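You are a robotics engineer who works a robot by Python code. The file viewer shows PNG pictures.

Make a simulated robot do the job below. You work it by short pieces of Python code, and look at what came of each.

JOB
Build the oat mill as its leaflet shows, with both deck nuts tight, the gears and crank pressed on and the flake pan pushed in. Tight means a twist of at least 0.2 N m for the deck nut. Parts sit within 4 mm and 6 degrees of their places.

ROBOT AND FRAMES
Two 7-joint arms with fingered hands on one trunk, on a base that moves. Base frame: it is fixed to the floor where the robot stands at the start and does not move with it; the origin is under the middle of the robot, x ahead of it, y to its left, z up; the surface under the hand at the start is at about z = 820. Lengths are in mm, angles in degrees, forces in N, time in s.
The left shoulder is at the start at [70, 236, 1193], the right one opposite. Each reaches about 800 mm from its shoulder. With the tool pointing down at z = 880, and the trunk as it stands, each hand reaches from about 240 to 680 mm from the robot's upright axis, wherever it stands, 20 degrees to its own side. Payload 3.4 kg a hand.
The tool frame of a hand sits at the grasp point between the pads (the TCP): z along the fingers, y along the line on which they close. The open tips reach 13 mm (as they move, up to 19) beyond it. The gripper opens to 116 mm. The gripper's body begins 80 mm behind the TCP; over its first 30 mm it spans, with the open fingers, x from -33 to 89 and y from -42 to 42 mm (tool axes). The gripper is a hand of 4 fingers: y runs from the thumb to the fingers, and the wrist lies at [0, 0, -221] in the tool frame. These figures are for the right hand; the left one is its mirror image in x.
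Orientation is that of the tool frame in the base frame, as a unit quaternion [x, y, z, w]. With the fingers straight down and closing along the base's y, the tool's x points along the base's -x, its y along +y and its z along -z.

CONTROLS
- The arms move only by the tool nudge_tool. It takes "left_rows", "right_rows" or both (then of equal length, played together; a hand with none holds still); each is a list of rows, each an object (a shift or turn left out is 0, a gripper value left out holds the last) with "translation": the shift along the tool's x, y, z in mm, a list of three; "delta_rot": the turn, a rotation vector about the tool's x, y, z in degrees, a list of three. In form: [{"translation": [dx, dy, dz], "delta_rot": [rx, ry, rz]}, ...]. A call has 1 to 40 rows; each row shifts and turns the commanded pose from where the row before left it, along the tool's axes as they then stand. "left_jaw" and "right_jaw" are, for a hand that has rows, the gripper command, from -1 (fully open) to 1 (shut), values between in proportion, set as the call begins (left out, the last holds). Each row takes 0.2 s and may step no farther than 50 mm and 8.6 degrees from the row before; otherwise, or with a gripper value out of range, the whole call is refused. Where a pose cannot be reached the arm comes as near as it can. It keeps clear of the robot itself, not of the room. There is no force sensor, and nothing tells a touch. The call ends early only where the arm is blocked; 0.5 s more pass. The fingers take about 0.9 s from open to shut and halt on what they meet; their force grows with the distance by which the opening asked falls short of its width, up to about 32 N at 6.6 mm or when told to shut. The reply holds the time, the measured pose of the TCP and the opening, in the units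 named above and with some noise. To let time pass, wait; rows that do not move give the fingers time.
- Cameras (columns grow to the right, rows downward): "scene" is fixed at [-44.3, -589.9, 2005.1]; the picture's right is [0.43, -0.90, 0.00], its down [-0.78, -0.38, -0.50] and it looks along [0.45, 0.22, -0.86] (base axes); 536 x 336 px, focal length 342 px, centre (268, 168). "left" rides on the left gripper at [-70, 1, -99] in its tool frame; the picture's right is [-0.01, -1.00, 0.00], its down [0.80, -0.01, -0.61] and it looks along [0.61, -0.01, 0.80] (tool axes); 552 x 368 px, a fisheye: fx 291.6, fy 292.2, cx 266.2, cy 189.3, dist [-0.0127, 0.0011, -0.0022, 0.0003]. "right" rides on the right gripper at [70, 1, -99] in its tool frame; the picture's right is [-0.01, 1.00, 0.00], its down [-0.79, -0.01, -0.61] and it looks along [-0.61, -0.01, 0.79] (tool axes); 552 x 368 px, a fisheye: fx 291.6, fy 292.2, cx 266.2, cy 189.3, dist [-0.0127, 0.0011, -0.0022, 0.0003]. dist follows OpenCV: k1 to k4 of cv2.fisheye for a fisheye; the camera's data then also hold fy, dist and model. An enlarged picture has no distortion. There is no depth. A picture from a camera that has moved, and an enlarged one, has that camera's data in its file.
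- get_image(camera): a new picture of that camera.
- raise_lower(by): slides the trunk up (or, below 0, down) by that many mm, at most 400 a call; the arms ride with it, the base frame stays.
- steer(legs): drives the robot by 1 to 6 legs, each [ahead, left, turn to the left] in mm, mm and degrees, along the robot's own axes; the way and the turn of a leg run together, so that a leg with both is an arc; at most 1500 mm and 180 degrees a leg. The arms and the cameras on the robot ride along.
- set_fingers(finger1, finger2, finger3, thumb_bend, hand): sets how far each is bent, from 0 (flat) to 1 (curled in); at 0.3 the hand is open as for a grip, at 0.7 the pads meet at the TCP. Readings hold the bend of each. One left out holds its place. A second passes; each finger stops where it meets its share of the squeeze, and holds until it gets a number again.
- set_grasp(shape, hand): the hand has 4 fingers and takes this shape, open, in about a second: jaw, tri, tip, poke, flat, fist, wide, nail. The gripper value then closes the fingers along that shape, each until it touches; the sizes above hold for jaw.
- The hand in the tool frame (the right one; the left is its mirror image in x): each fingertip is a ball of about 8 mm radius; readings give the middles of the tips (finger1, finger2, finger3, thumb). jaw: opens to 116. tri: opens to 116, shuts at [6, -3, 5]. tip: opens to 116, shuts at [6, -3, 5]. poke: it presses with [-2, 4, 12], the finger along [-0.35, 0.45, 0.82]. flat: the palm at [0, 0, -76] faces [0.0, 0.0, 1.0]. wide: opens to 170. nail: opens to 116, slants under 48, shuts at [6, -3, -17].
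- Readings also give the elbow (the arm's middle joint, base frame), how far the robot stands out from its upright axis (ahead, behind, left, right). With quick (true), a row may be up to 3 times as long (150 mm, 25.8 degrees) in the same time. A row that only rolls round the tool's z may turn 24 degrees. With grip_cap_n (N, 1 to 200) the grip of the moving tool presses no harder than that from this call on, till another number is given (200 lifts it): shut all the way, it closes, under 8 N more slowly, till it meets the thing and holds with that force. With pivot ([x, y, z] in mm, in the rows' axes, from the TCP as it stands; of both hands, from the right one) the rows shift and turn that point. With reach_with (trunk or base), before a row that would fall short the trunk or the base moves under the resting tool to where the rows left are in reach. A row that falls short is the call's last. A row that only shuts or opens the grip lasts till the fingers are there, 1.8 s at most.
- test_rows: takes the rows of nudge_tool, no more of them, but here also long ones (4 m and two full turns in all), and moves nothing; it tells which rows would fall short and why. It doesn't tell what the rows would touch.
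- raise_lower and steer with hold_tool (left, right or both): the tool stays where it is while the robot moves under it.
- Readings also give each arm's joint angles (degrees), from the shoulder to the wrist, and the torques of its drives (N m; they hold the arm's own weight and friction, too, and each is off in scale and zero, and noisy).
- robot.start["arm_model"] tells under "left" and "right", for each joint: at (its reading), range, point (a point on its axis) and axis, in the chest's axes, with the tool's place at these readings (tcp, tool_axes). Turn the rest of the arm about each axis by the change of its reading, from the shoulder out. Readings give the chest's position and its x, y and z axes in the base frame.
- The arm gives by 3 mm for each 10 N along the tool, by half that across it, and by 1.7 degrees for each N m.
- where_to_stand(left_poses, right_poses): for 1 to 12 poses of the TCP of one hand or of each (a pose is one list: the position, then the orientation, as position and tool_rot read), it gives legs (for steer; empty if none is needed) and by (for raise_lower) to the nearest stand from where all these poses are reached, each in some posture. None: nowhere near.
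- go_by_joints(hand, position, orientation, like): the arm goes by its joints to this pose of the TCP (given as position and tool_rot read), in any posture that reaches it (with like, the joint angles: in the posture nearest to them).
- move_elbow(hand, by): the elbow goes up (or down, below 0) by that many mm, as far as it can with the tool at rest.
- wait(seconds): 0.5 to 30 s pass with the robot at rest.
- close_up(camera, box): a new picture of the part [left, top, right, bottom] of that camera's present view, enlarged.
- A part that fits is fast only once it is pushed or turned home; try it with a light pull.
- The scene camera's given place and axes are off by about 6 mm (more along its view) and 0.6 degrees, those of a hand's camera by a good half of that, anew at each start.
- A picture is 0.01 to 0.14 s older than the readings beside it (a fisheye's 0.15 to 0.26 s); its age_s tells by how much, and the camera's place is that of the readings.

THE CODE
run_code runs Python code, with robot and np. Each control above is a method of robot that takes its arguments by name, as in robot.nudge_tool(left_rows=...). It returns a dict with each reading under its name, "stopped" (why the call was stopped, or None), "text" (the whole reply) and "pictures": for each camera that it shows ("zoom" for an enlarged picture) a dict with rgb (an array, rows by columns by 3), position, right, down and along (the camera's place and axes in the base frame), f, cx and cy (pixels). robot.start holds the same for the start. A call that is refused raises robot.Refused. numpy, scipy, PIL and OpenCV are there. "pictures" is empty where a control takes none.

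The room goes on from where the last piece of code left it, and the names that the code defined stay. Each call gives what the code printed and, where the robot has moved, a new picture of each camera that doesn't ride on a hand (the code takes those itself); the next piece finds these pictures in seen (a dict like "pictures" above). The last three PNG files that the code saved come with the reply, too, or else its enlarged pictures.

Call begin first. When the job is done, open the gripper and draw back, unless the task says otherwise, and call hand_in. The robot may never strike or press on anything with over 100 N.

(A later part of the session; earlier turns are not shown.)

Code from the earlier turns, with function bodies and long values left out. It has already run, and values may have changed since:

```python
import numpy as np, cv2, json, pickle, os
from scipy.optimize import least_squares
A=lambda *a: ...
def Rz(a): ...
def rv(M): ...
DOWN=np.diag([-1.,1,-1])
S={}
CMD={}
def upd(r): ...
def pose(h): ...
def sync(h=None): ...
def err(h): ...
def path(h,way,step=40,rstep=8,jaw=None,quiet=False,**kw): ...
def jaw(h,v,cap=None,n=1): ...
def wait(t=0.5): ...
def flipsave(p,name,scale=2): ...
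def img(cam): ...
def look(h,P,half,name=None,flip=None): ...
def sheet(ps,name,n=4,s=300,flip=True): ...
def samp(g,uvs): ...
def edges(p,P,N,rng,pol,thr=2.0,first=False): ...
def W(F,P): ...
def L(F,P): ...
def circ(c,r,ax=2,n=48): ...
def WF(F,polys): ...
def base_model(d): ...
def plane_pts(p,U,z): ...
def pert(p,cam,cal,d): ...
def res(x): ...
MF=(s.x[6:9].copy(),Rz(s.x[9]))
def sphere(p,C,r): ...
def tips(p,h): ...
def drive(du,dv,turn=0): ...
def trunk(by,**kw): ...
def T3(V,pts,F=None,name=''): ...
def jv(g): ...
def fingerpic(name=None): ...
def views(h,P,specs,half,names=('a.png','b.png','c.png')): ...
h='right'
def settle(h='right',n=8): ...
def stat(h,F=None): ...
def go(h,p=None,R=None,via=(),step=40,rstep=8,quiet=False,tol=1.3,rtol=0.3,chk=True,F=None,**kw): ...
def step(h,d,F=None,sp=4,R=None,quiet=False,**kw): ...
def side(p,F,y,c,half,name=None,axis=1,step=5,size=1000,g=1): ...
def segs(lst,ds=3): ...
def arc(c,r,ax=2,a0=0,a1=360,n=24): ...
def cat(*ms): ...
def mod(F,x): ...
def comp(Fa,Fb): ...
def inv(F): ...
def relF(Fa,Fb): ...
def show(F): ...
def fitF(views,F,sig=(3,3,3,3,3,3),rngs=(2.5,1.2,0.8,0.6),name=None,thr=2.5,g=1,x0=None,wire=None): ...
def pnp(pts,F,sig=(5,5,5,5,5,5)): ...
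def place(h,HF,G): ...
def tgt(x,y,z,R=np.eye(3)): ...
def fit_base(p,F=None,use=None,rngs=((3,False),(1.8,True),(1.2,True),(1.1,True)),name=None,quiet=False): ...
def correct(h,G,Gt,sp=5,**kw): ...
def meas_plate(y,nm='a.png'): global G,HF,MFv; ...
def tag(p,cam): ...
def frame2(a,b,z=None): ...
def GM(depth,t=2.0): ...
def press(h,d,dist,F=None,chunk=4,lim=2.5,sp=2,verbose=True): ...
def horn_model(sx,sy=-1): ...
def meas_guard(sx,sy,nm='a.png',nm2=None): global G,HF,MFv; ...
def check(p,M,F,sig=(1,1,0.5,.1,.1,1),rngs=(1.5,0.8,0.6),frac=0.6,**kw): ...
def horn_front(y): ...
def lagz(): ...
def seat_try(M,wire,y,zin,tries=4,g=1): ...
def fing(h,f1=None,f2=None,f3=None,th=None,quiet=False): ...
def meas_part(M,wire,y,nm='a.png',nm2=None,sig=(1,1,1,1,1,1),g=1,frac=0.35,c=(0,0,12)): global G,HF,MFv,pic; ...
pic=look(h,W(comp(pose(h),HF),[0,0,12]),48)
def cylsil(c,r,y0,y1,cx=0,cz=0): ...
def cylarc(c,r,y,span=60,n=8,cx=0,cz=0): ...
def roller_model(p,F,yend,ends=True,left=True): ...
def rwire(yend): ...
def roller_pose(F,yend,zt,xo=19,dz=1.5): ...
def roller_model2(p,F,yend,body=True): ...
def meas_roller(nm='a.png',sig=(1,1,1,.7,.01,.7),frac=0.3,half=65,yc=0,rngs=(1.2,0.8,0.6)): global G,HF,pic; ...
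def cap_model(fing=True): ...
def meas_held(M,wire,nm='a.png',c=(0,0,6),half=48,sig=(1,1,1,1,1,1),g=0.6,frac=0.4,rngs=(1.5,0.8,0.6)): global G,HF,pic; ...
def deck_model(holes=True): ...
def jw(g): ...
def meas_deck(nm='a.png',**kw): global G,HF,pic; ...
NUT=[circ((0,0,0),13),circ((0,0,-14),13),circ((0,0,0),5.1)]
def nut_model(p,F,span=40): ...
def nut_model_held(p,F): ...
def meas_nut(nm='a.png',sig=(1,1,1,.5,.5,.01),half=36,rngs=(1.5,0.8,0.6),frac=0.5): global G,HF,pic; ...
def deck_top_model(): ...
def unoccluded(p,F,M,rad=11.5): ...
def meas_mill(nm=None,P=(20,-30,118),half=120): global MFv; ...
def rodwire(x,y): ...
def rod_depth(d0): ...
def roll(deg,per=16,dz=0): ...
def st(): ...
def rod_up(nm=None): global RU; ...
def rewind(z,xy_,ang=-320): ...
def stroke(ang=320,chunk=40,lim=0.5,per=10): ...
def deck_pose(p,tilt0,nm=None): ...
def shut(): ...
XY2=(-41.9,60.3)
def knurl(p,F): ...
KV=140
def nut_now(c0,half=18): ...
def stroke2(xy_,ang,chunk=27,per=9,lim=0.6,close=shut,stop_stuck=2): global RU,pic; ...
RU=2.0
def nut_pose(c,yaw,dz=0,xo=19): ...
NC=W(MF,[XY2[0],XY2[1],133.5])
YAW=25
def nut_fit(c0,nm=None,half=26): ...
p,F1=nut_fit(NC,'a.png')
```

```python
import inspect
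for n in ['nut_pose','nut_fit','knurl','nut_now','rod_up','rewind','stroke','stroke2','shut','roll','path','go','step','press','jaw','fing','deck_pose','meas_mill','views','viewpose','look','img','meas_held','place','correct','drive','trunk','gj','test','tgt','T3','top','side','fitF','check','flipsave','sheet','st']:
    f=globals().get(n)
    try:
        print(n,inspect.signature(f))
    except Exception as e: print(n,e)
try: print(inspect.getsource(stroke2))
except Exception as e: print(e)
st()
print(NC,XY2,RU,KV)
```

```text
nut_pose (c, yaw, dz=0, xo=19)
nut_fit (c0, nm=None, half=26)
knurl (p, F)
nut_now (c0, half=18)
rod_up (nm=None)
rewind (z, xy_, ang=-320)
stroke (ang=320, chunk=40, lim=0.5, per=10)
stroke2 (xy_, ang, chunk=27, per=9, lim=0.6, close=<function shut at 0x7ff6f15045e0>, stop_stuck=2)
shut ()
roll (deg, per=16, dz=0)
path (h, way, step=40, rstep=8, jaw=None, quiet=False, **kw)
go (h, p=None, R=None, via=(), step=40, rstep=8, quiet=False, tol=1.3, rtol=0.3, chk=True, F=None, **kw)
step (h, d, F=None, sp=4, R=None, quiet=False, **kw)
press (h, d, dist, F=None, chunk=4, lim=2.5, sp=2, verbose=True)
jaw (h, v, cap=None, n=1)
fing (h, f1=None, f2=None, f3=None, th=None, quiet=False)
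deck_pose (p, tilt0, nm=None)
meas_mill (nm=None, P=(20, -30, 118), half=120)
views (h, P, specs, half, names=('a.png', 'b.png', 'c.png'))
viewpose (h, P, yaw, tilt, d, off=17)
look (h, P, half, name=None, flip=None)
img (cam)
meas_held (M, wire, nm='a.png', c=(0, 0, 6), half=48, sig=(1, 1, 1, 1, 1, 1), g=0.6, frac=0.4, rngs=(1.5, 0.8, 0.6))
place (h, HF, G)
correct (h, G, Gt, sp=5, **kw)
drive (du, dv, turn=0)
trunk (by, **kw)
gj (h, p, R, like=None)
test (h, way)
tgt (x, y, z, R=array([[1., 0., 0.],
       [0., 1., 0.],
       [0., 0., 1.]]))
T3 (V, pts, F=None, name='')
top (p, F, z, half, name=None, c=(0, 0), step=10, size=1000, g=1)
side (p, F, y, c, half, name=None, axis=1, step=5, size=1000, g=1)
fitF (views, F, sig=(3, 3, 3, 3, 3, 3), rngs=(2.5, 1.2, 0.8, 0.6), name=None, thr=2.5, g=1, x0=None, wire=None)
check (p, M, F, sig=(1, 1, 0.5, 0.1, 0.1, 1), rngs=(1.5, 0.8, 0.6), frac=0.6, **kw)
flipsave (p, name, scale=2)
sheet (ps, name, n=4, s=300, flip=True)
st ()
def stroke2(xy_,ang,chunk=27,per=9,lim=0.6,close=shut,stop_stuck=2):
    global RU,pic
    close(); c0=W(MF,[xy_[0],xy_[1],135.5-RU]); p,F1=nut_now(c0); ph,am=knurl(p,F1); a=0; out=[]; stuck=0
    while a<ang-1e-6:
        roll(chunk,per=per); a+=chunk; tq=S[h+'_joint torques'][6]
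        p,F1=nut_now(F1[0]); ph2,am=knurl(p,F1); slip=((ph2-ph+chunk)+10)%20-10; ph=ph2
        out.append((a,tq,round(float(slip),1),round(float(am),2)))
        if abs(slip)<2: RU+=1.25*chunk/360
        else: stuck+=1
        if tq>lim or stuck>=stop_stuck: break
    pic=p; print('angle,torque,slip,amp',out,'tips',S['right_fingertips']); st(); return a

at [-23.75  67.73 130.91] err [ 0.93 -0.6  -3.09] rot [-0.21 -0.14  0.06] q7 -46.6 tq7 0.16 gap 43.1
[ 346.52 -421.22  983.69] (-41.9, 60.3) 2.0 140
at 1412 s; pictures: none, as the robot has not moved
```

```python
print(L(MF,CMD[h][0]),L(MF,pose(h)[0]),S['right_fingertips'],S['chest position'])
print([k for k in S.keys()])
KV=181
p,F1=nut_fit(F1[0],'a.png'); print(L(MF,F1[0]),L(p['tool'],F1[0]),knurl(p,F1))
flipsave(img(h),'b.png')
```

```text
[-24.68  68.33 134.  ] [-23.75  67.73 130.91] [[18.0, 28.5, 4.5], [-18.9, 29.7, 3.6], [-18.8, -28.2, 3.7], [18.8, -28.8, 4.7]] [70.1, -170.0, 1292.4]
['stopped', 'text', 'clock', 'left_position', 'left_tool_rot', 'left_finger_gap', 'left_shape', 'left_bend', 'left_fingertips', 'left_joint angles', 'left_joint torques', 'left_elbow', 'right_position', 'right_tool_rot', 'right_finger_gap', 'right_shape', 'right_bend', 'right_fingertips', 'right_joint angles', 'right_joint torques', 'right_elbow', 'trunk travel left (down, up)', 'robot x, y, heading', 'stands out', 'chest position', 'chest axes', 'arm_model', "right joints allow a turn about the tool's z of", 'right hand out of reach, approached as far as the arm can', "left joints allow a turn about the tool's z of"]
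fit [ 0.05  0.01 -0.13  0.   -0.   -0.  ] sd [0.12 0.08 0.27 0.01 0.01 0.01] inl 84 / 84
[-41.74  59.96 132.7 ] [19.68  0.56 -0.83] (np.float64(6.936118900486375), np.float64(0.26683288590694704))
at 1412 s; pictures: a.png, b.png
```

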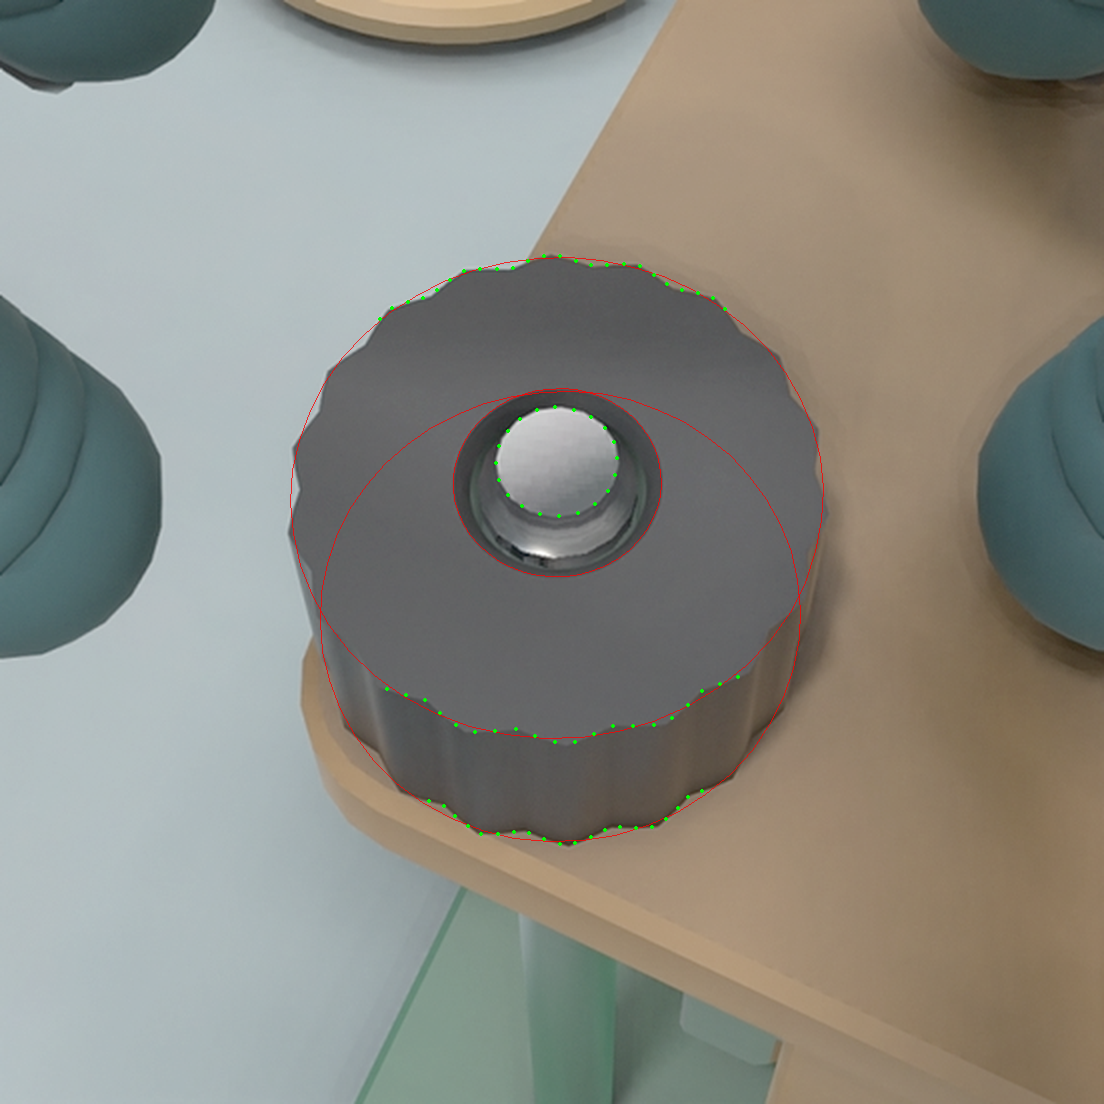

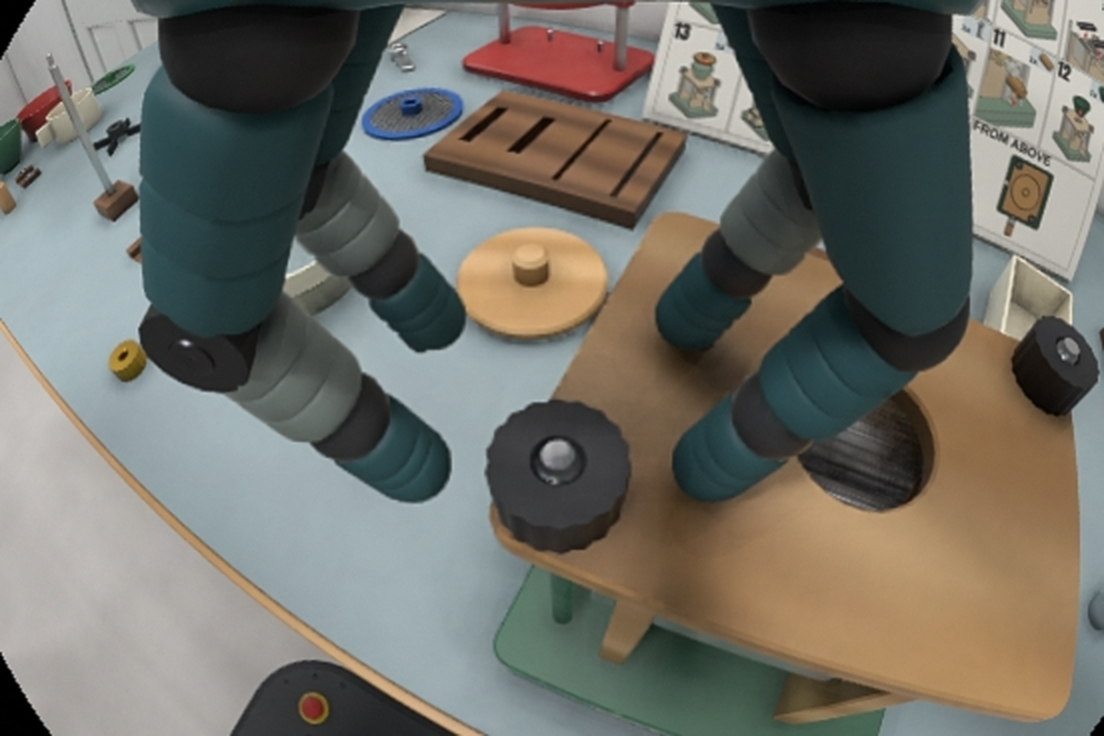

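```python
print(S['text'][:1500])
path(h,[nut_pose(NC,25,2.0)]); wait(0.5); st()
path(h,[nut_pose(NC,25,0.0)]); wait(0.5); st()
print(S['text'][:600])
```

```text
clock: 1411.7
left_position: [439.1, 121.1, 1220.6]
left_tool_rot: [0.995, -0.1, 0.001, 0.0]
left_finger_gap: 116.2
left_shape: jaw
left_bend: [0.3, 0.3, 0.3, 0.3]
left_fingertips: [[-18.1, 65.8, 4.9], [18.9, 66.1, 4.7], [19.2, -65.5, 4.7], [-18.9, -66.0, 4.7]]
left_joint angles: [90.0, 95.1, -58.3, 128.9, -69.0, 113.9, 128.7]
left_joint torques: [4.07, -0.27, 5.33, -1.52, -0.07, 0.17, -0.12]
left_elbow: [239.0, 315.0, 1309.0]
right_position: [365.8, -417.6, 981.1]
right_tool_rot: [-0.117, 0.993, -0.002, 0.001]
right_finger_gap: 43.1
right_shape: jaw
right_bend: [0.56, 0.55, 0.55, 0.55]
right_fingertips: [[18.0, 28.5, 4.5], [-18.9, 29.7, 3.6], [-18.8, -28.2, 3.7], [18.8, -28.8, 4.7]]
right_joint angles: [48.1, 57.4, -65.6, 132.0, 65.7, -95.1, -46.6]
right_joint torques: [5.65, 2.13, 4.41, 2.07, -0.03, -0.02, 0.16]
right_elbow: [175.2, -656.8, 1188.6]
trunk travel left (down, up): [-801.0, 139.0]
robot x, y, heading: [66.8, -173.4, -12.0]
stands out: [394.0, 263.0, 577.0, 520.0]
chest position: [70.1, -170.0, 1292.4]
chest axes: [[0.9788, -0.2047, -0.0016], [0.2047, 0.9788, -0.0005], [0.0017, 0.0002, 1.0]]
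right at [ 365.  -416.6  983.8] err [-0.    0.23 -1.89] rot [-0.31 -0.27  0.06] gap 43.1
at [-24.65  68.67 133.61] err [ 0.03  0.34 -1.89] rot [-0.31 -0.27  0.06] q7 -46.4 tq7 0.18 gap 43.1
right at [ 365.  -417.5  981.9] err [-0.   -0.67 -1.79] rot [-0.2  -0.25  0.06] gap 43.1
at [-24.16  67.75 131.41] err [ 0.52 -0.58 -2.09] rot [-0.21 -0.14  0.06] q7 -46.5 tq7 0.18 gap 43.1
clock: 1413.9
left_position: [439.1, 121.1, 1220.6]
left_tool_rot: [0.995, -0.1, 0.001, 0.0]
left_finger_gap: 116.2
left_shape: jaw
left_bend: [0.3, 0.3, 0.3, 0.3]
left_fingertips: [[-18.1, 65.8, 4.9], [18.9, 66.1, 4.7], [19.2, -65.5, 4.7], [-18.9, -66.0, 4.7]]
left_joint angles: [90.0, 95.1, -58.3, 128.9, -69.0, 113.9, 128.7]
left_joint torques: [4.3, 0.09, 5.33, -1.56, -0.1, 0.13, -0.12]
left_elbow: [239.0, 315.0, 1309.0]
right_position: [365.4, -417.5, 981.6]
right_tool_rot: [-0.117, 0.993, -0.002, 0.001]
right_finger_gap: 43.1
right_shape: jaw
right_bend: [0.56, 0.55, 0.55, 0.55]
right_fin
at 1414 s; pictures: scene
```

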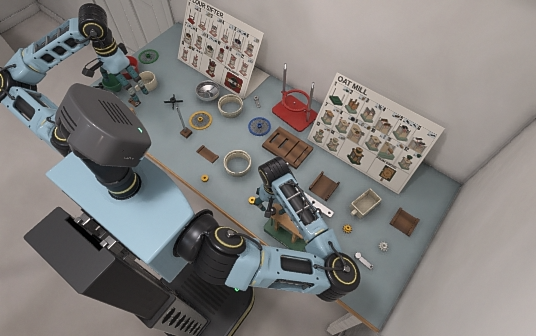

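```python
print(robot.start['arm_model']['right'])
step(h,A(0,0,18),MF,6)
trunk(60)
go(h,*nut_pose(NC,25,25)); 
go(h,*nut_pose(NC,25,-2),step=8); st(); print(S['right_joint angles'],S['chest position'])
p,F1=nut_fit(F1[0],'a.png'); print(L(MF,F1[0]),L(p['tool'],F1[0]),knurl(p,F1))
```

```text
{'at': [15.75, 100.47, 16.17, 115.04, 114.48, -113.59, -59.75], 'range': [[-66.0, 170.0], [-23.0, 147.0], [-147.0, 147.0], [2.0, 144.0], [-164.0, 164.0], [-115.0, 115.0], [-172.0, 172.0]], 'point': [[67.6, -167.2, 0.5], [67.6, -234.1, 0.6], [63.5, -314.7, 15.1], [78.3, -501.4, 64.0], [164.1, -481.4, 114.0], [327.2, -385.9, 196.9], [327.3, -386.0, 141.9]], 'axis': [[0.0, -1.0, 0.0017], [-0.9619, -0.0005, -0.2734], [-0.0497, -0.983, 0.1765], [-0.526, 0.176, 0.8321], [0.7902, 0.4628, 0.4017], [0.5041, -0.8636, 0.0034], [0.0031, -0.0021, -1.0]], 'slides': [False, False, False, False, False, False, False], 'tcp': [327.8, -386.3, -24.6], 'tool_axes': [[-1.0, -0.0004, -0.0031], [-0.0004, 1.0, -0.0021], [0.0031, -0.0021, -1.0]]}
right at [-22.88  67.5  149.51] err [ 1.8  -0.83 -1.99] rot [-0.15 -0.29  0.06] gap 43.1
chest [ 104.32 -153.16 1352.7 ] right [ 444.64 -332.93 1060.6 ] left [ 405.19  210.03 1280.1 ]
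right at [ 443.59 -330.9  1008.9 ] err [-0.1   0.93  0.21] rot [0.11 0.01 0.06] gap 43.1 q [ 45  57 -68 129  62 -91 -48] elb [ 301. -602. 1239.]
right at [ 444.36 -332.58  983.2 ] err [ 0.67 -0.75  1.51] rot [ 0.23  0.03 -0.53] gap 43.1 q [ 43  56 -70 126  58 -88 -48] elb [ 302. -602. 1231.]
at [-24.02  67.57 133.01] err [ 0.66 -0.76  1.51] rot [ 0.23  0.03 -0.53] q7 -48.5 tq7 0.16 gap 43.1
[42.7, 56.2, -70.3, 126.4, 57.8, -87.7, -48.5] [70.3, -171.5, 1352.7]
fit [-0.51 -0.38  1.01  0.   -0.    0.  ] sd [0.12 0.09 0.27 0.01 0.01 0.01] inl 84 / 84
[-42.25  59.58 133.71] [19.17  0.81 -0.23] (np.float64(7.014054756447627), np.float64(0.2663068967912573))
at 1424 s; pictures: scene, a.png
```

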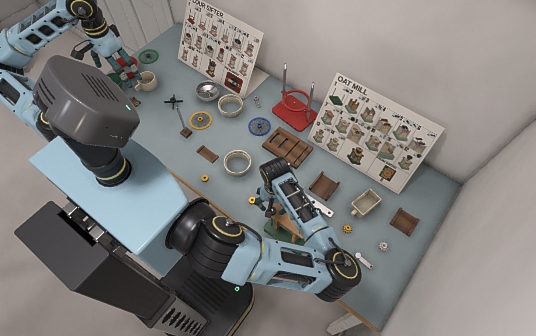

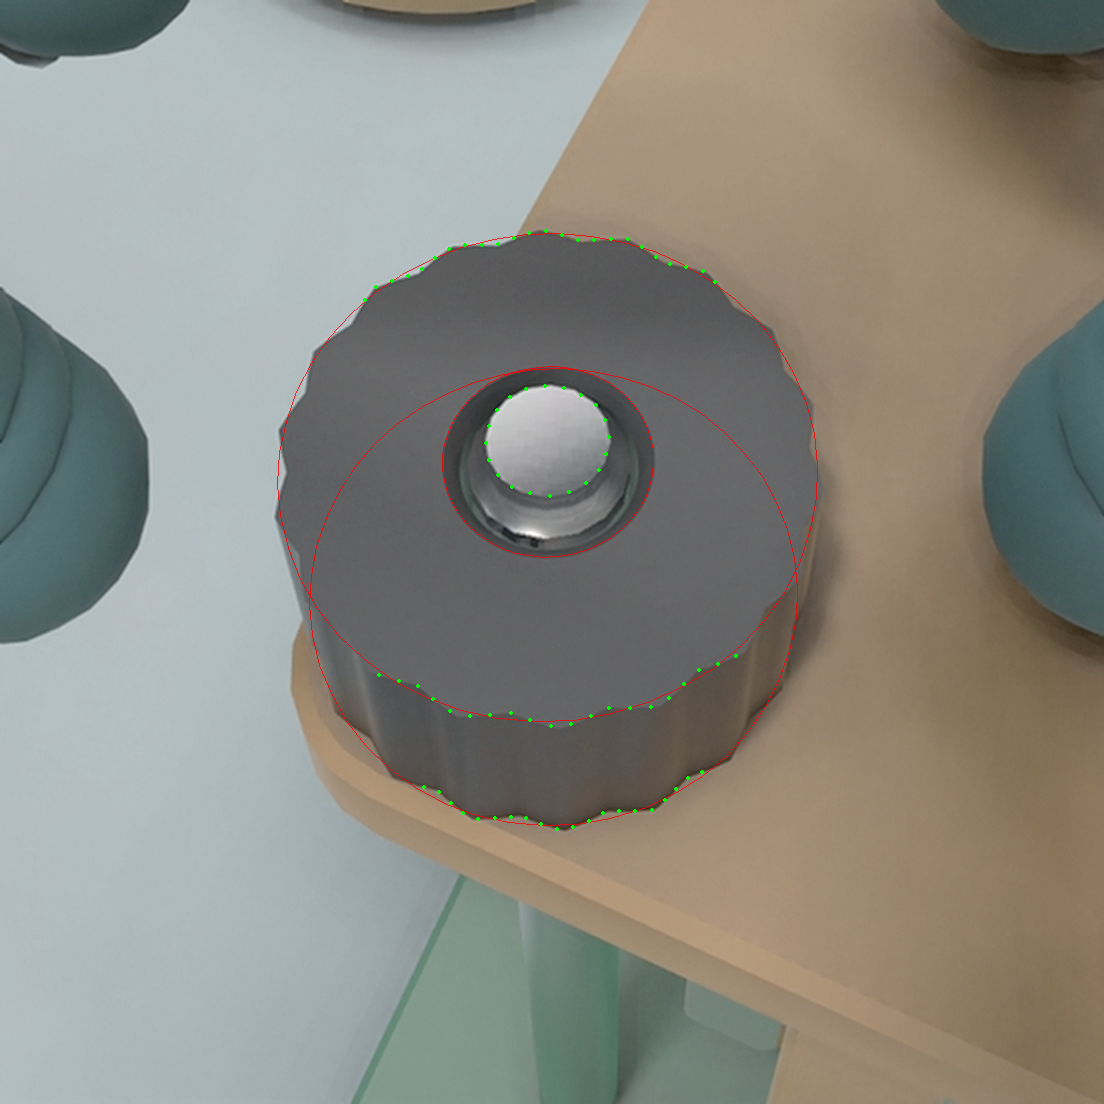

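```python
import io,contextlib
def q(f,*a,**k):
    with contextlib.redirect_stdout(io.StringIO()): return f(*a,**k)
def tqavg(n=3):
    v=[]
    for i in range(n):
        wait(0.5); v.append(S[h+'_joint torques'][6])
    return float(np.mean(v))
def turn_piv(deg,per=4.5,xo=19):
    n=int(np.ceil(abs(deg)/per)); rows=[dict(translation=[0,0,0],delta_rot=[0,0,float(deg/n)])]*n
    r=upd(robot.nudge_tool(**{h+'_rows':rows},pivot=[float(xo),0,0])); p,R=CMD[h]; c=p+R@A(xo,0,0); R2=R@Rz(deg); CMD[h]=(c-R2@A(xo,0,0),R2)
    if r.get('stopped'): print(r['text'][:300]); sync(h)
shut(); st(); print(S['right_fingertips'])
p,F1=q(nut_fit,F1[0]); ph,am=knurl(p,F1); print('start',L(p['tool'],F1[0]),ph,am)
PS=[p]
for i in range(3):
    turn_piv(9); tq=S[h+'_joint torques'][6]
    p,F1=q(nut_fit,F1[0]); ph2,am=knurl(p,F1); d=(ph-ph2+5)%20-5; ph=ph2; PS.append(p)
    print(i,'tq',tq,'nut turned',round(d,1),round(am,2),'nut',L(MF,F1[0]),'in tool',L(p['tool'],F1[0]),'tips',S['right_fingertips'][0],S['right_fingertips'][3],'rot err',err(h)[1])
    if tq>0.7: break
sheet(PS,'a.png',n=2,s=500,flip=True)
```

```text
at [-24.02  67.57 133.11] err [ 0.66 -0.76  1.61] rot [ 0.23  0.03 -0.53] q7 -48.5 tq7 0.14 gap 14.5
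[[18.1, 21.9, 5.1], [-19.1, 8.0, 5.2], [-18.5, -6.0, 4.8], [18.4, -19.6, 4.4]]
start [19.23  0.8  -0.34] 7.011564821467011 0.2703656544501435
0 tq 0.17 nut turned 10.1 0.27 nut [-43.03  60.64 133.61] in tool [19.12  1.1  -1.23] tips [18.9, 19.2, 3.8] [19.0, -16.2, 2.8] rot err [ 0.23  0.01 -0.03]
1 tq 0.25 nut turned 9.1 0.27 nut [-42.18  60.12 133.12] in tool [18.94  1.07 -1.39] tips [18.9, 19.2, 3.8] [18.0, -16.7, 2.9] rot err [ 0.22 -0.12 -0.31]
2 tq 0.21 nut turned 8.6 0.27 nut [-42.25  59.95 132.95] in tool [19.04  1.11 -1.19] tips [18.9, 19.2, 3.8] [18.0, -16.7, 2.9] rot err [ 0.11 -0.01  0.06]
at 1429 s; pictures: scene, a.png
```

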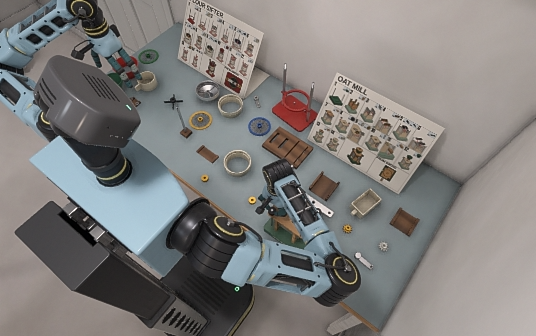

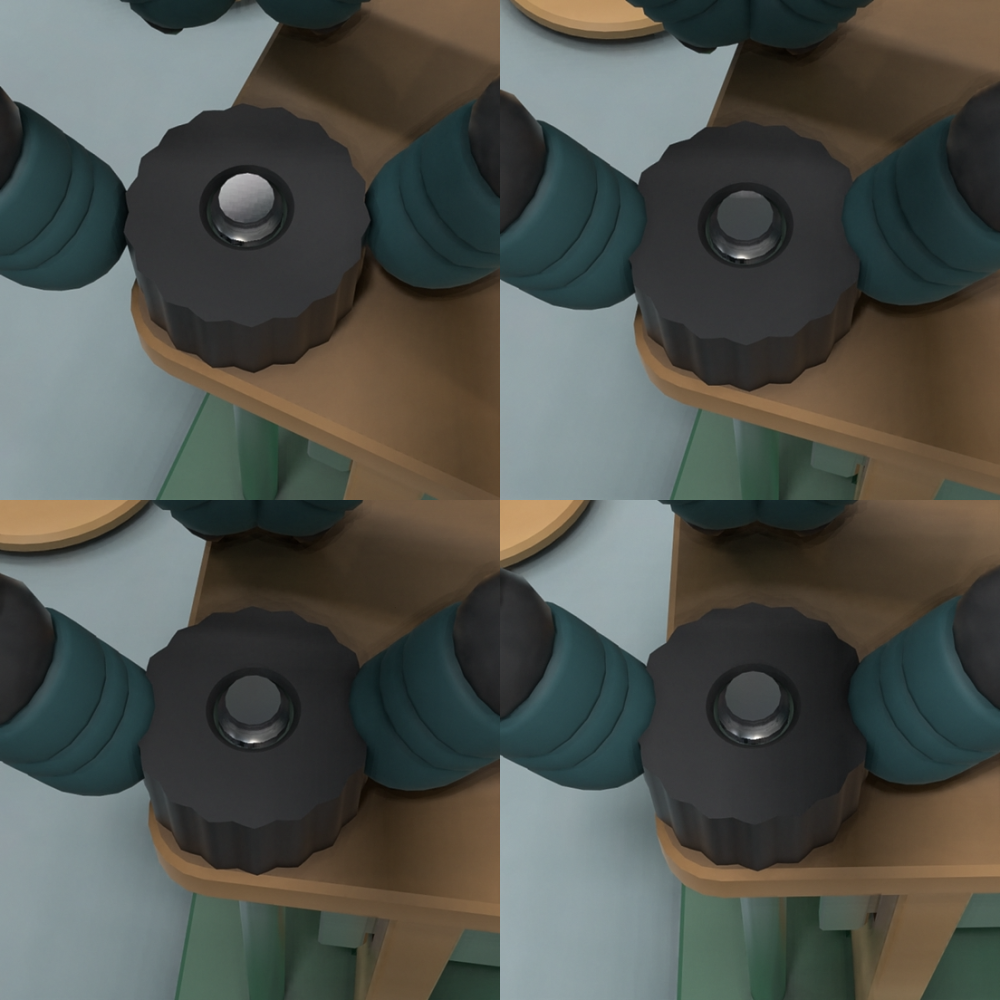

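```python
def tighten(n,stepdeg=9,lim=0.6):
    global F1,ph,PS,RU,pic
    PS=[]; stuck=0
    for i in range(n):
        turn_piv(stepdeg); tq=S[h+'_joint torques'][6]
        p,F1=q(nut_fit,F1[0]); ph2,am=knurl(p,F1); d=(ph-ph2+5)%20-5; ph=ph2; PS.append(p); pic=p; RU+=1.25*d/360
        print(i,'tq',tq,'nut turned',round(d,1),round(am,2),'nut',L(MF,F1[0]),'in tool',L(p['tool'],F1[0]),'rot err',err(h)[1][2],'q7',S[h+'_joint angles'][6])
        if d<stepdeg*0.4: stuck+=1
        if tq>lim or stuck>=2: break
    sheet(PS[-4:],'a.png',n=2,s=500,flip=True); print(S['right_fingertips'])
tighten(8)
```

```text
0 tq 0.2 nut turned 9.1 0.27 nut [-42.73  59.64 133.59] in tool [19.35  1.02 -0.9 ] rot err 0.020066773575816647 q7 -15.8
1 tq 0.28 nut turned 9.0 0.27 nut [-42.49  60.65 134.38] in tool [19.44  1.04 -1.41] rot err 0.04157304239875093 q7 -7.3
2 tq 0.26 nut turned 9.0 0.27 nut [-42.72  60.23 133.24] in tool [19.32  1.06 -1.4 ] rot err -0.23976675585859736 q7 1.3
3 tq 0.23 nut turned 8.9 0.26 nut [-42.03  60.21 133.36] in tool [19.24  0.65 -1.42] rot err -0.07694399248761648 q7 9.8
4 tq 0.28 nut turned 9.0 0.25 nut [-42.75  60.09 133.26] in tool [19.57  0.67 -1.32] rot err -0.2041717611238211 q7 18.5
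5 tq 0.3 nut turned 8.0 0.25 nut [-42.58  60.17 133.69] in tool [19.57  0.64 -1.65] rot err 0.205554075417105 q7 26.9
6 tq 0.3 nut turned 8.8 0.26 nut [-42.    60.56 132.95] in tool [19.49  0.56 -1.29] rot err 0.10343332788179482 q7 36.2
7 tq 0.37 nut turned 8.5 0.26 nut [-42.28  60.3  133.74] in tool [19.53  0.43 -1.17] rot err 0.07560942525979734 q7 44.7
[[19.0, 15.2, 3.8], [-19.4, 4.0, 4.0], [-19.0, -3.3, 4.5], [18.8, -14.7, 3.6]]
at 1437 s; pictures: scene, a.png
```

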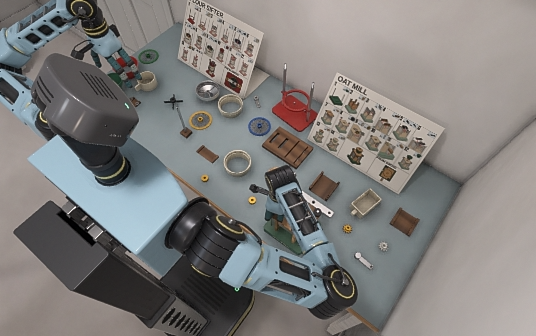

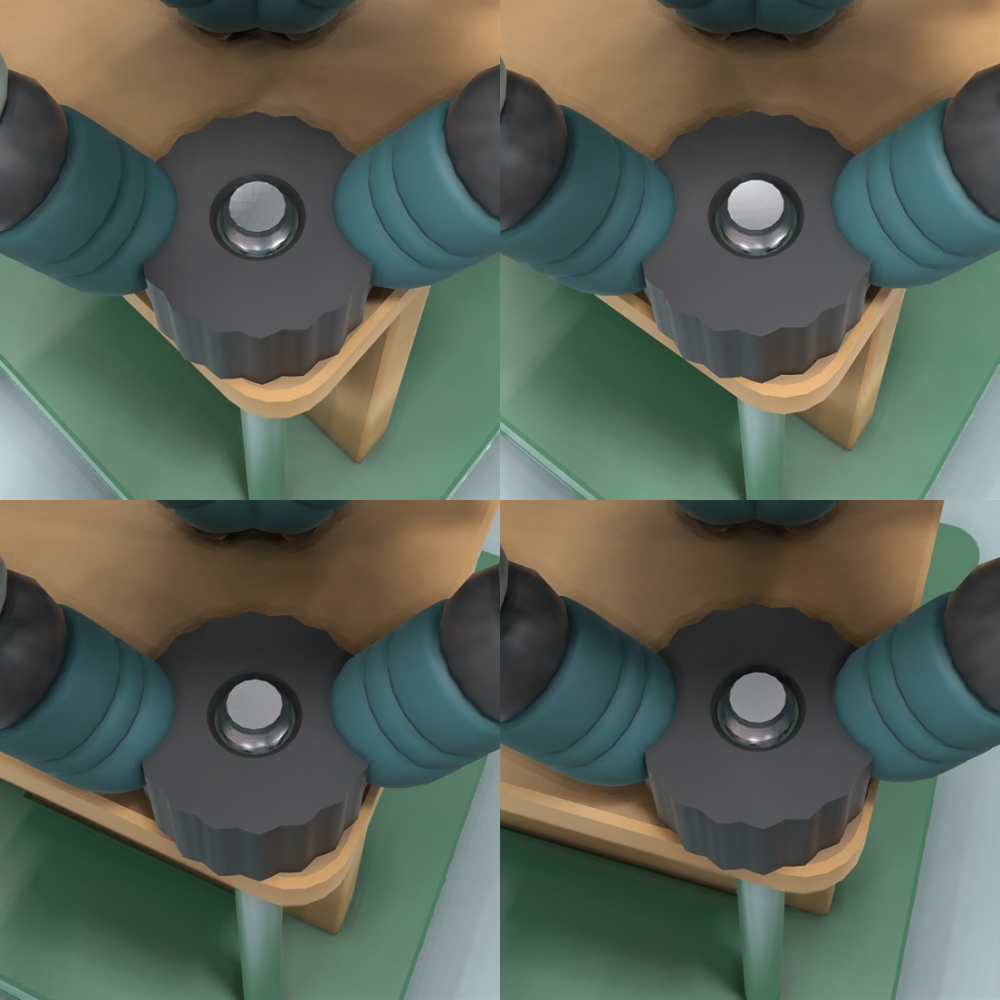

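```python
tighten(6,lim=0.62)
```

```text
0 tq 0.33 nut turned 8.8 0.26 nut [-41.46  60.89 132.99] in tool [19.55  0.42 -1.32] rot err -0.16453994337528297 q7 54.0
1 tq 0.42 nut turned 8.3 0.27 nut [-42.08  59.93 133.12] in tool [19.55  0.37 -1.16] rot err 0.13150022911199133 q7 62.8
2 tq 0.25 nut turned 3.0 0.25 nut [-42.27  59.87 133.15] in tool [22.11  0.25 -1.37] rot err -0.3837313442283891 q7 71.9
3 tq 0.38 nut turned 0.1 0.28 nut [-42.62  59.89 133.37] in tool [22.76 -0.09 -1.23] rot err 0.18312406597129388 q7 80.5
[[18.4, 15.8, 2.7], [-19.4, 4.0, 4.0], [-19.0, -3.3, 4.5], [18.0, -15.4, 2.6]]
at 1441 s; pictures: scene, a.png
```

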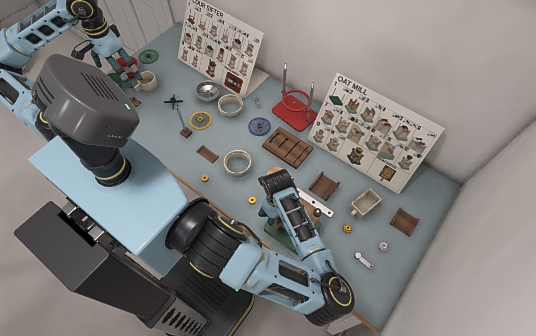

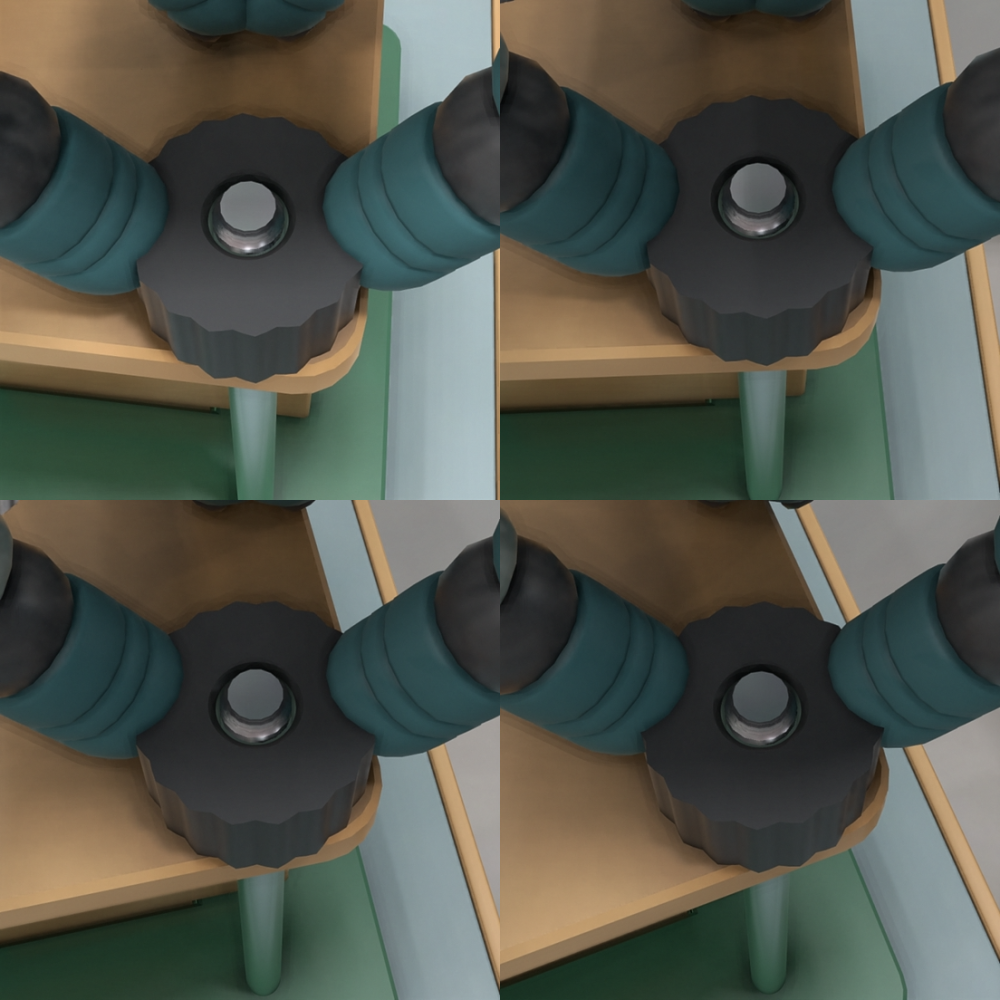

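```python
RU2=RU; PH2=ph; print(RU2,PH2)
jaw(h,jv(43)); wait(0.5); st()
step(h,A(0,0,35),MF,10)
NC2=W(MF,[-42.2,60.0,133.2]); NC1=W(MF,[42,-60,133.2])
go(h,*nut_pose(NC2,-40,40))
go(h,W(MF,[20,0,200]),MF[1]@Rz(0)@DOWN)
p=look(h,W(MF,[0,0,118]),110); Dv=deck_pose(p,0,'a.png')
```

```text
2.3144074317376053 8.618303746534059
right gap 43.7 tips [[19.0, 28.5, 4.4], [-19.7, 28.6, 4.5], [-18.8, -29.0, 4.9], [17.6, -29.8, 4.0]]
at [-48.95  41.83 132.61] err [-0.55 -0.62  1.11] rot [-0.1  -0.06 -0.23] q7 80.8 tq7 0.14 gap 43.7
right at [-48.55  40.89 167.41] err [-0.15 -1.56  0.91] rot [-0.09 -0.07 -0.23] gap 43.7
right at [ 440.78 -352.77 1024.  ] err [-0.09 -0.37  0.61] rot [ 0.41  0.06 -0.33] gap 43.7 q [ 35  60 -56 131  61 -94  13] elb [ 279. -613. 1237.]
right at [ 488.11 -400.88 1049.9 ] err [-0.71 -1.02 -0.29] rot [-0.13 -0.1   0.03] gap 43.7 q [ 43  64 -54 124  70 -93 -38] elb [ 281. -625. 1267.]
fit [-0.58  0.11 -0.52 -0.84 -0.15 -0.08] sd [0.03 0.09 0.09 0.18 0.15 0.05] inl 118 / 146
deck [ -0.58   0.11 117.48] [-0.84 -0.15 -0.08]
at 1453 s; pictures: scene, a.png
```

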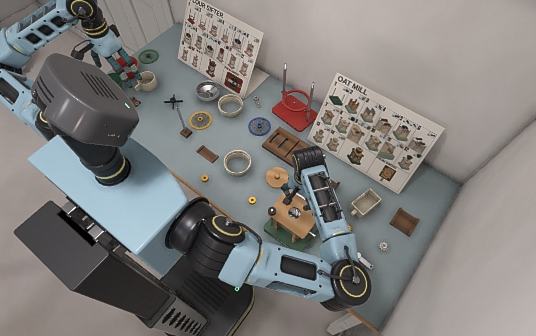

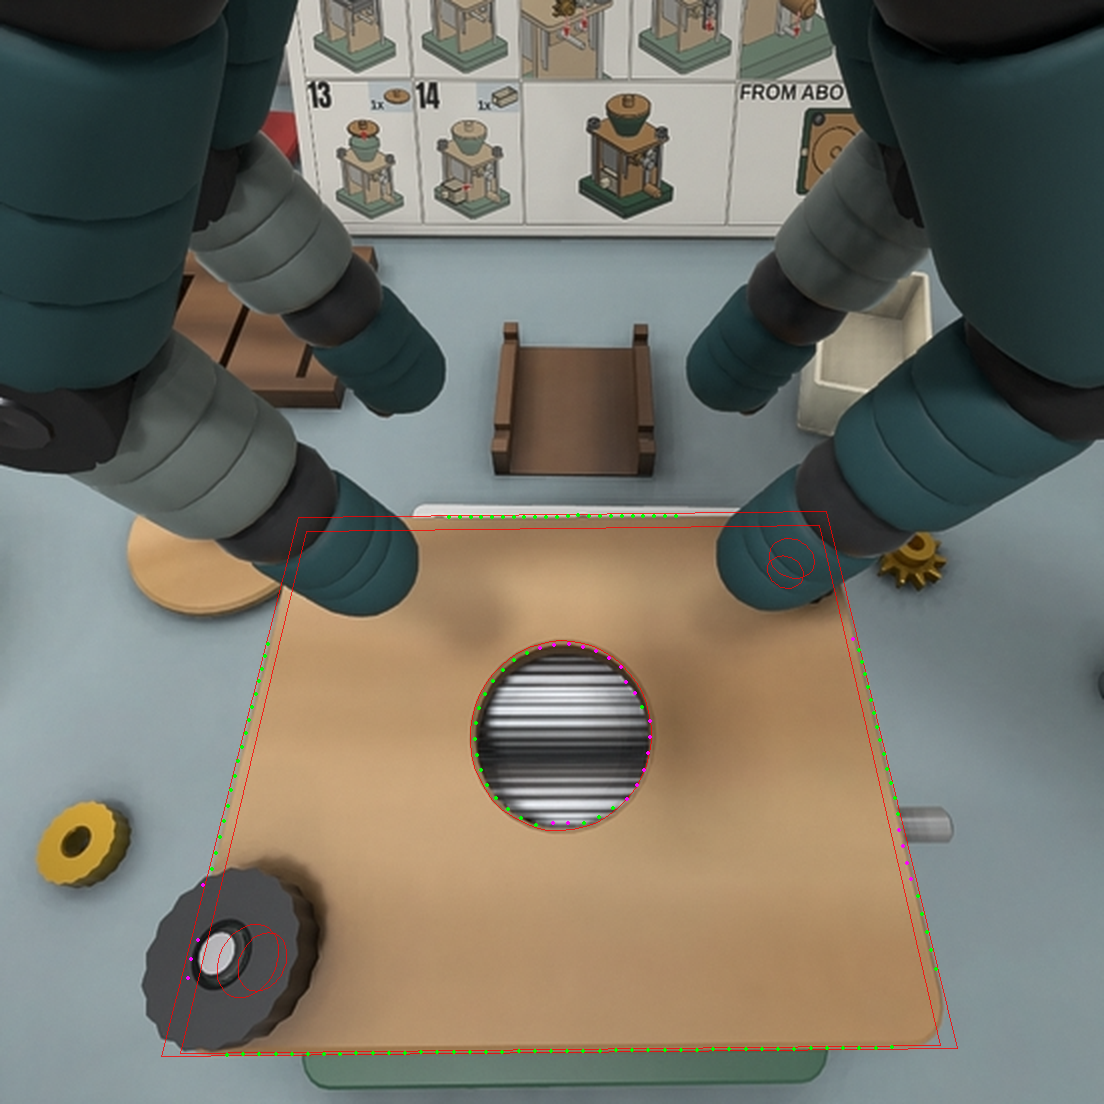

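```python
def nut_approach(NCx,yaw,ru):
    global F1,ph,RU,pic
    RU=ru
    go(h,*nut_pose(NCx,yaw,24),quiet=True)
    p,F1=nut_fit(NCx); c=F1[0].copy(); print('nut',L(MF,c)); c[2]=NCx[2]
    go(h,*nut_pose(c,yaw,-1.5),step=8,quiet=True)
    for k in range(3):
        p,F1=q(nut_fit,c); t=L(p['tool'],F1[0]); print('in tool',t); e=t-A(19,0,-1.2)
        if abs(e[0])<0.7 and abs(e[1])<1.2 and abs(e[2])<0.9: break
        path(h,[(CMD[h][0]+p['tool'][1]@e,None)],step=4,quiet=True); wait(0.5); c=F1[0]
    p,F1=nut_fit(F1[0],'a.png'); ph,am=knurl(p,F1); pic=p; print('in tool',L(p['tool'],F1[0]),ph,am); st()
nut_approach(NC1,25,2.15)
```

```text
fit [-0.   -0.28 -0.18  0.   -0.    0.  ] sd [0.12 0.08 0.33 0.01 0.01 0.01] inl 84 / 84
nut [ 42.   -60.28 133.02]
in tool [18.08  0.56 -0.94]
in tool [18.11  0.65 -0.92]
in tool [18.85 -0.09 -1.22]
fit [-0.06 -0.03  0.17  0.   -0.    0.  ] sd [0.12 0.08 0.27 0.01 0.01 0.01] inl 84 / 84
in tool [18.92 -0.09 -1.38] 19.298831404099833 0.26578770750797154
at [ 58.13 -51.42 132.91] err [-2.22 -1.04  1.75] rot [-0.1  -0.13  0.06] q7 -75.7 tq7 0.13 gap 43.7
at 1461 s; pictures: scene, a.png
```

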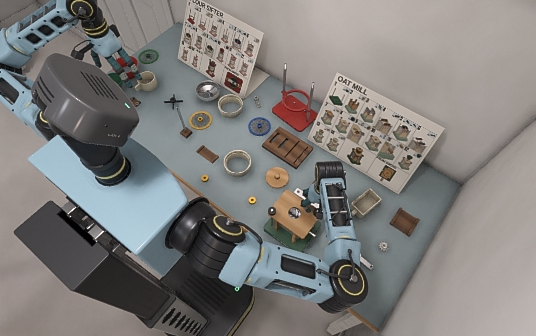

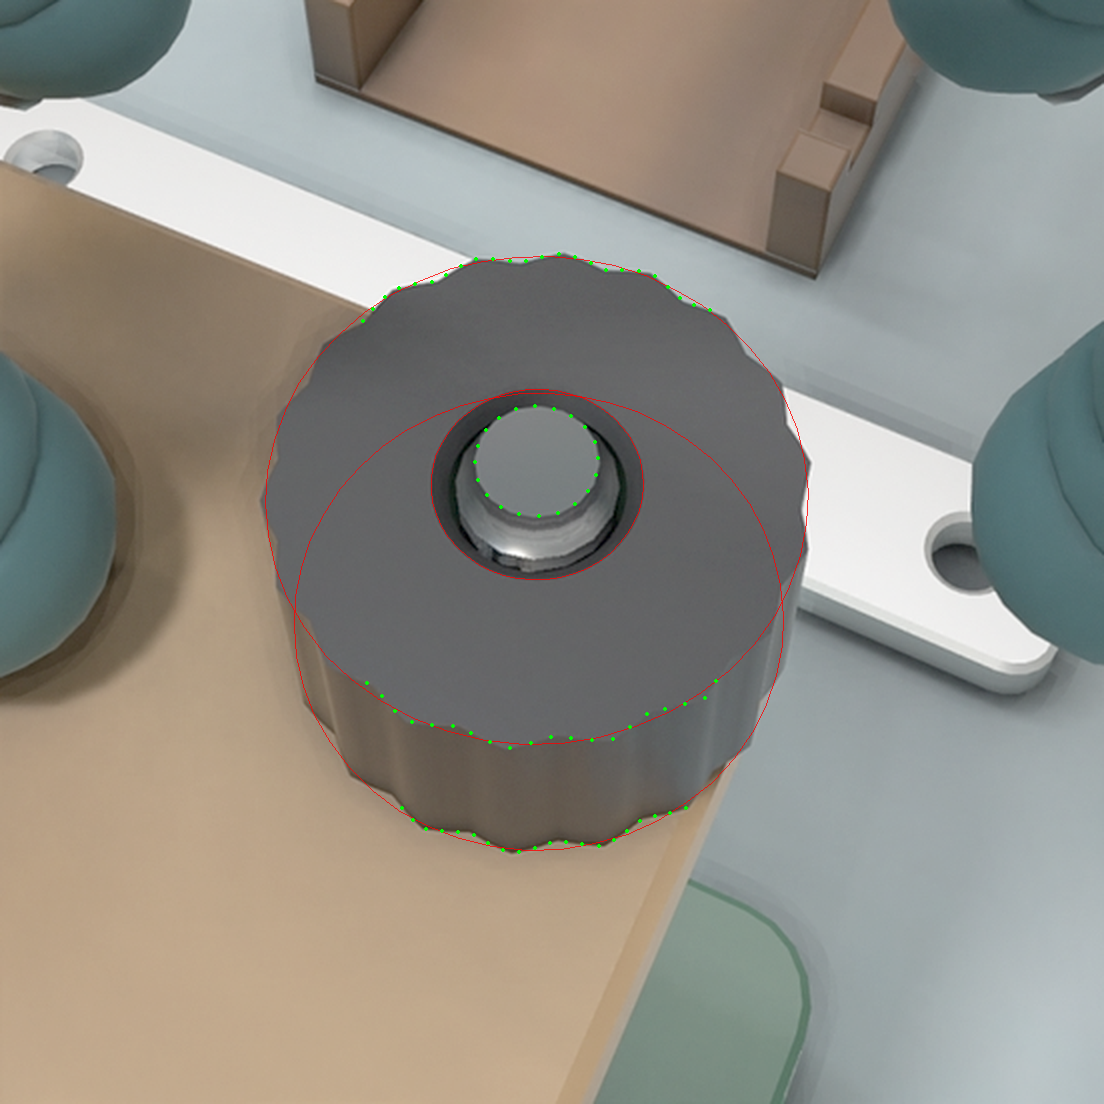

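```python
shut(); 
for i in range(4): wait(0.5); print(S['right_fingertips'],S[h+'_joint torques'][6])
p,F1=q(nut_fit,F1[0]); ph,am=knurl(p,F1); print(L(MF,F1[0]),L(p['tool'],F1[0]))
path(h,[nut_pose(W(MF,[42,-60.1,133.0]),25,-1.5)],step=3,quiet=True); st()
tighten(10,lim=0.75)
```

```text
[[19.6, 16.9, 3.7], [-19.1, 4.0, 2.3], [-19.6, -5.3, 2.5], [17.7, -18.0, 2.7]] 0.12
[[19.6, 16.9, 3.7], [-19.1, 4.0, 2.3], [-19.6, -5.3, 2.5], [17.7, -18.0, 2.7]] 0.13
[[19.6, 16.9, 3.7], [-19.1, 4.0, 2.3], [-19.6, -5.3, 2.5], [17.7, -18.0, 2.7]] 0.11
[[19.6, 16.9, 3.7], [-19.1, 4.0, 2.3], [-19.6, -5.3, 2.5], [17.7, -18.0, 2.7]] 0.08
[ 41.76 -60.2  134.48] [18.93 -0.44 -1.66]
at [ 58.09 -52.24 133.01] err [-1.13 -0.17  1.51] rot [ 0.01 -0.11  0.06] q7 -75.7 tq7 0.08 gap 15.7
0 tq 0.22 nut turned 4.4 0.27 nut [ 41.91 -59.37 132.91] in tool [17.92 -0.53 -1.77] rot err 0.3177860488024639 q7 -67.7
1 tq 0.22 nut turned 8.9 0.26 nut [ 41.53 -59.57 132.84] in tool [17.91 -0.48 -1.3 ] rot err 0.0316662000994213 q7 -58.8
2 tq 0.24 nut turned 8.2 0.27 nut [ 41.57 -59.59 133.6 ] in tool [17.64 -0.33 -1.27] rot err 0.2915389930877808 q7 -50.1
3 tq 0.19 nut turned 8.6 0.27 nut [ 42.09 -60.19 132.73] in tool [17.75 -0.22 -1.67] rot err 0.13241536770905893 q7 -41.6
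4 tq 0.2 nut turned 8.5 0.27 nut [ 41.94 -59.5  133.21] in tool [17.87 -0.25 -1.36] rot err 0.29325404102884484 q7 -33.3
5 tq 0.24 nut turned 8.2 0.27 nut [ 41.99 -60.   132.76] in tool [17.89 -0.28 -1.5 ] rot err 0.014967202990104565 q7 -24.4
6 tq 0.25 nut turned 9.0 0.27 nut [ 41.74 -59.97 133.3 ] in tool [17.96 -0.21 -1.13] rot err -0.028813199206571147 q7 -15.5
7 tq 0.28 nut turned 8.2 0.27 nut [ 41.81 -59.74 133.35] in tool [18.08  0.01 -1.09] rot err 0.46373614045286227 q7 -7.0
8 tq 0.35 nut turned 8.6 0.27 nut [ 41.71 -59.98 133.1 ] in tool [18.14 -0.08 -1.27] rot err 0.20555140394299776 q7 2.1
9 tq 0.29 nut turned 7.8 0.27 nut [ 42.25 -59.62 132.7 ] in tool [18.06 -0.02 -1.37] rot err 0.33517266147691843 q7 10.8
[[19.6, 16.9, 3.7], [-19.1, 4.0, 2.3], [-19.6, -5.3, 2.5], [18.2, -16.1, 2.4]]
at 1476 s; pictures: scene, a.png
```

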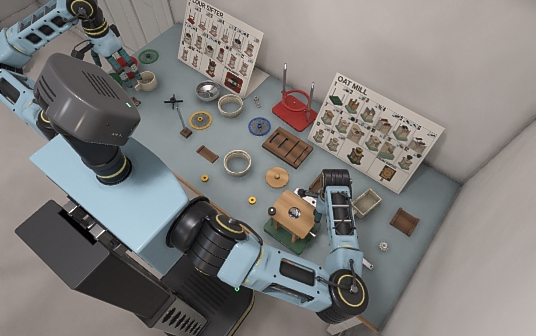

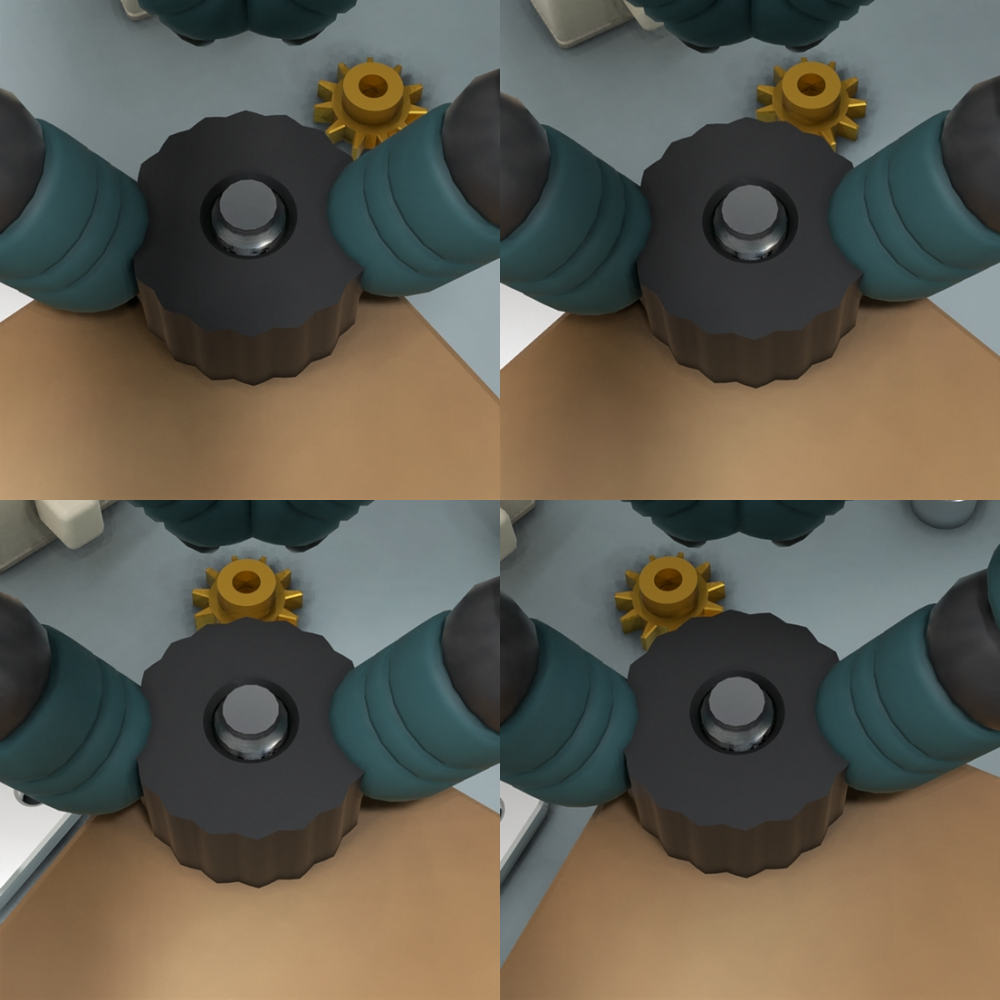

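```python
tighten(9,lim=0.8)
```

```text
0 tq 0.38 nut turned 9.0 0.27 nut [ 41.6  -59.68 132.06] in tool [18.34 -0.13 -1.31] rot err 0.39947266882347154 q7 19.8
1 tq 0.43 nut turned 6.3 0.27 nut [ 42.07 -59.61 132.67] in tool [18.28 -0.12 -0.99] rot err 0.7290033120748725 q7 28.4
2 tq 0.43 nut turned 9.0 0.27 nut [ 41.75 -60.   132.79] in tool [18.34 -0.17 -1.23] rot err 0.5433589971427583 q7 37.9
3 tq 0.21 nut turned 1.5 0.28 nut [ 41.4  -59.79 133.29] in tool [22.2  -0.01 -1.6 ] rot err 0.029380247739119566 q7 47.4
4 tq 0.36 nut turned 0.2 0.26 nut [ 41.94 -59.73 133.44] in tool [23.09 -0.36 -1.48] rot err 0.43910500995103924 q7 56.3
[[18.8, 16.6, 4.6], [-19.1, 4.0, 2.3], [-19.6, -5.3, 2.5], [18.8, -14.5, 1.9]]
at 1481 s; pictures: scene, a.png
```

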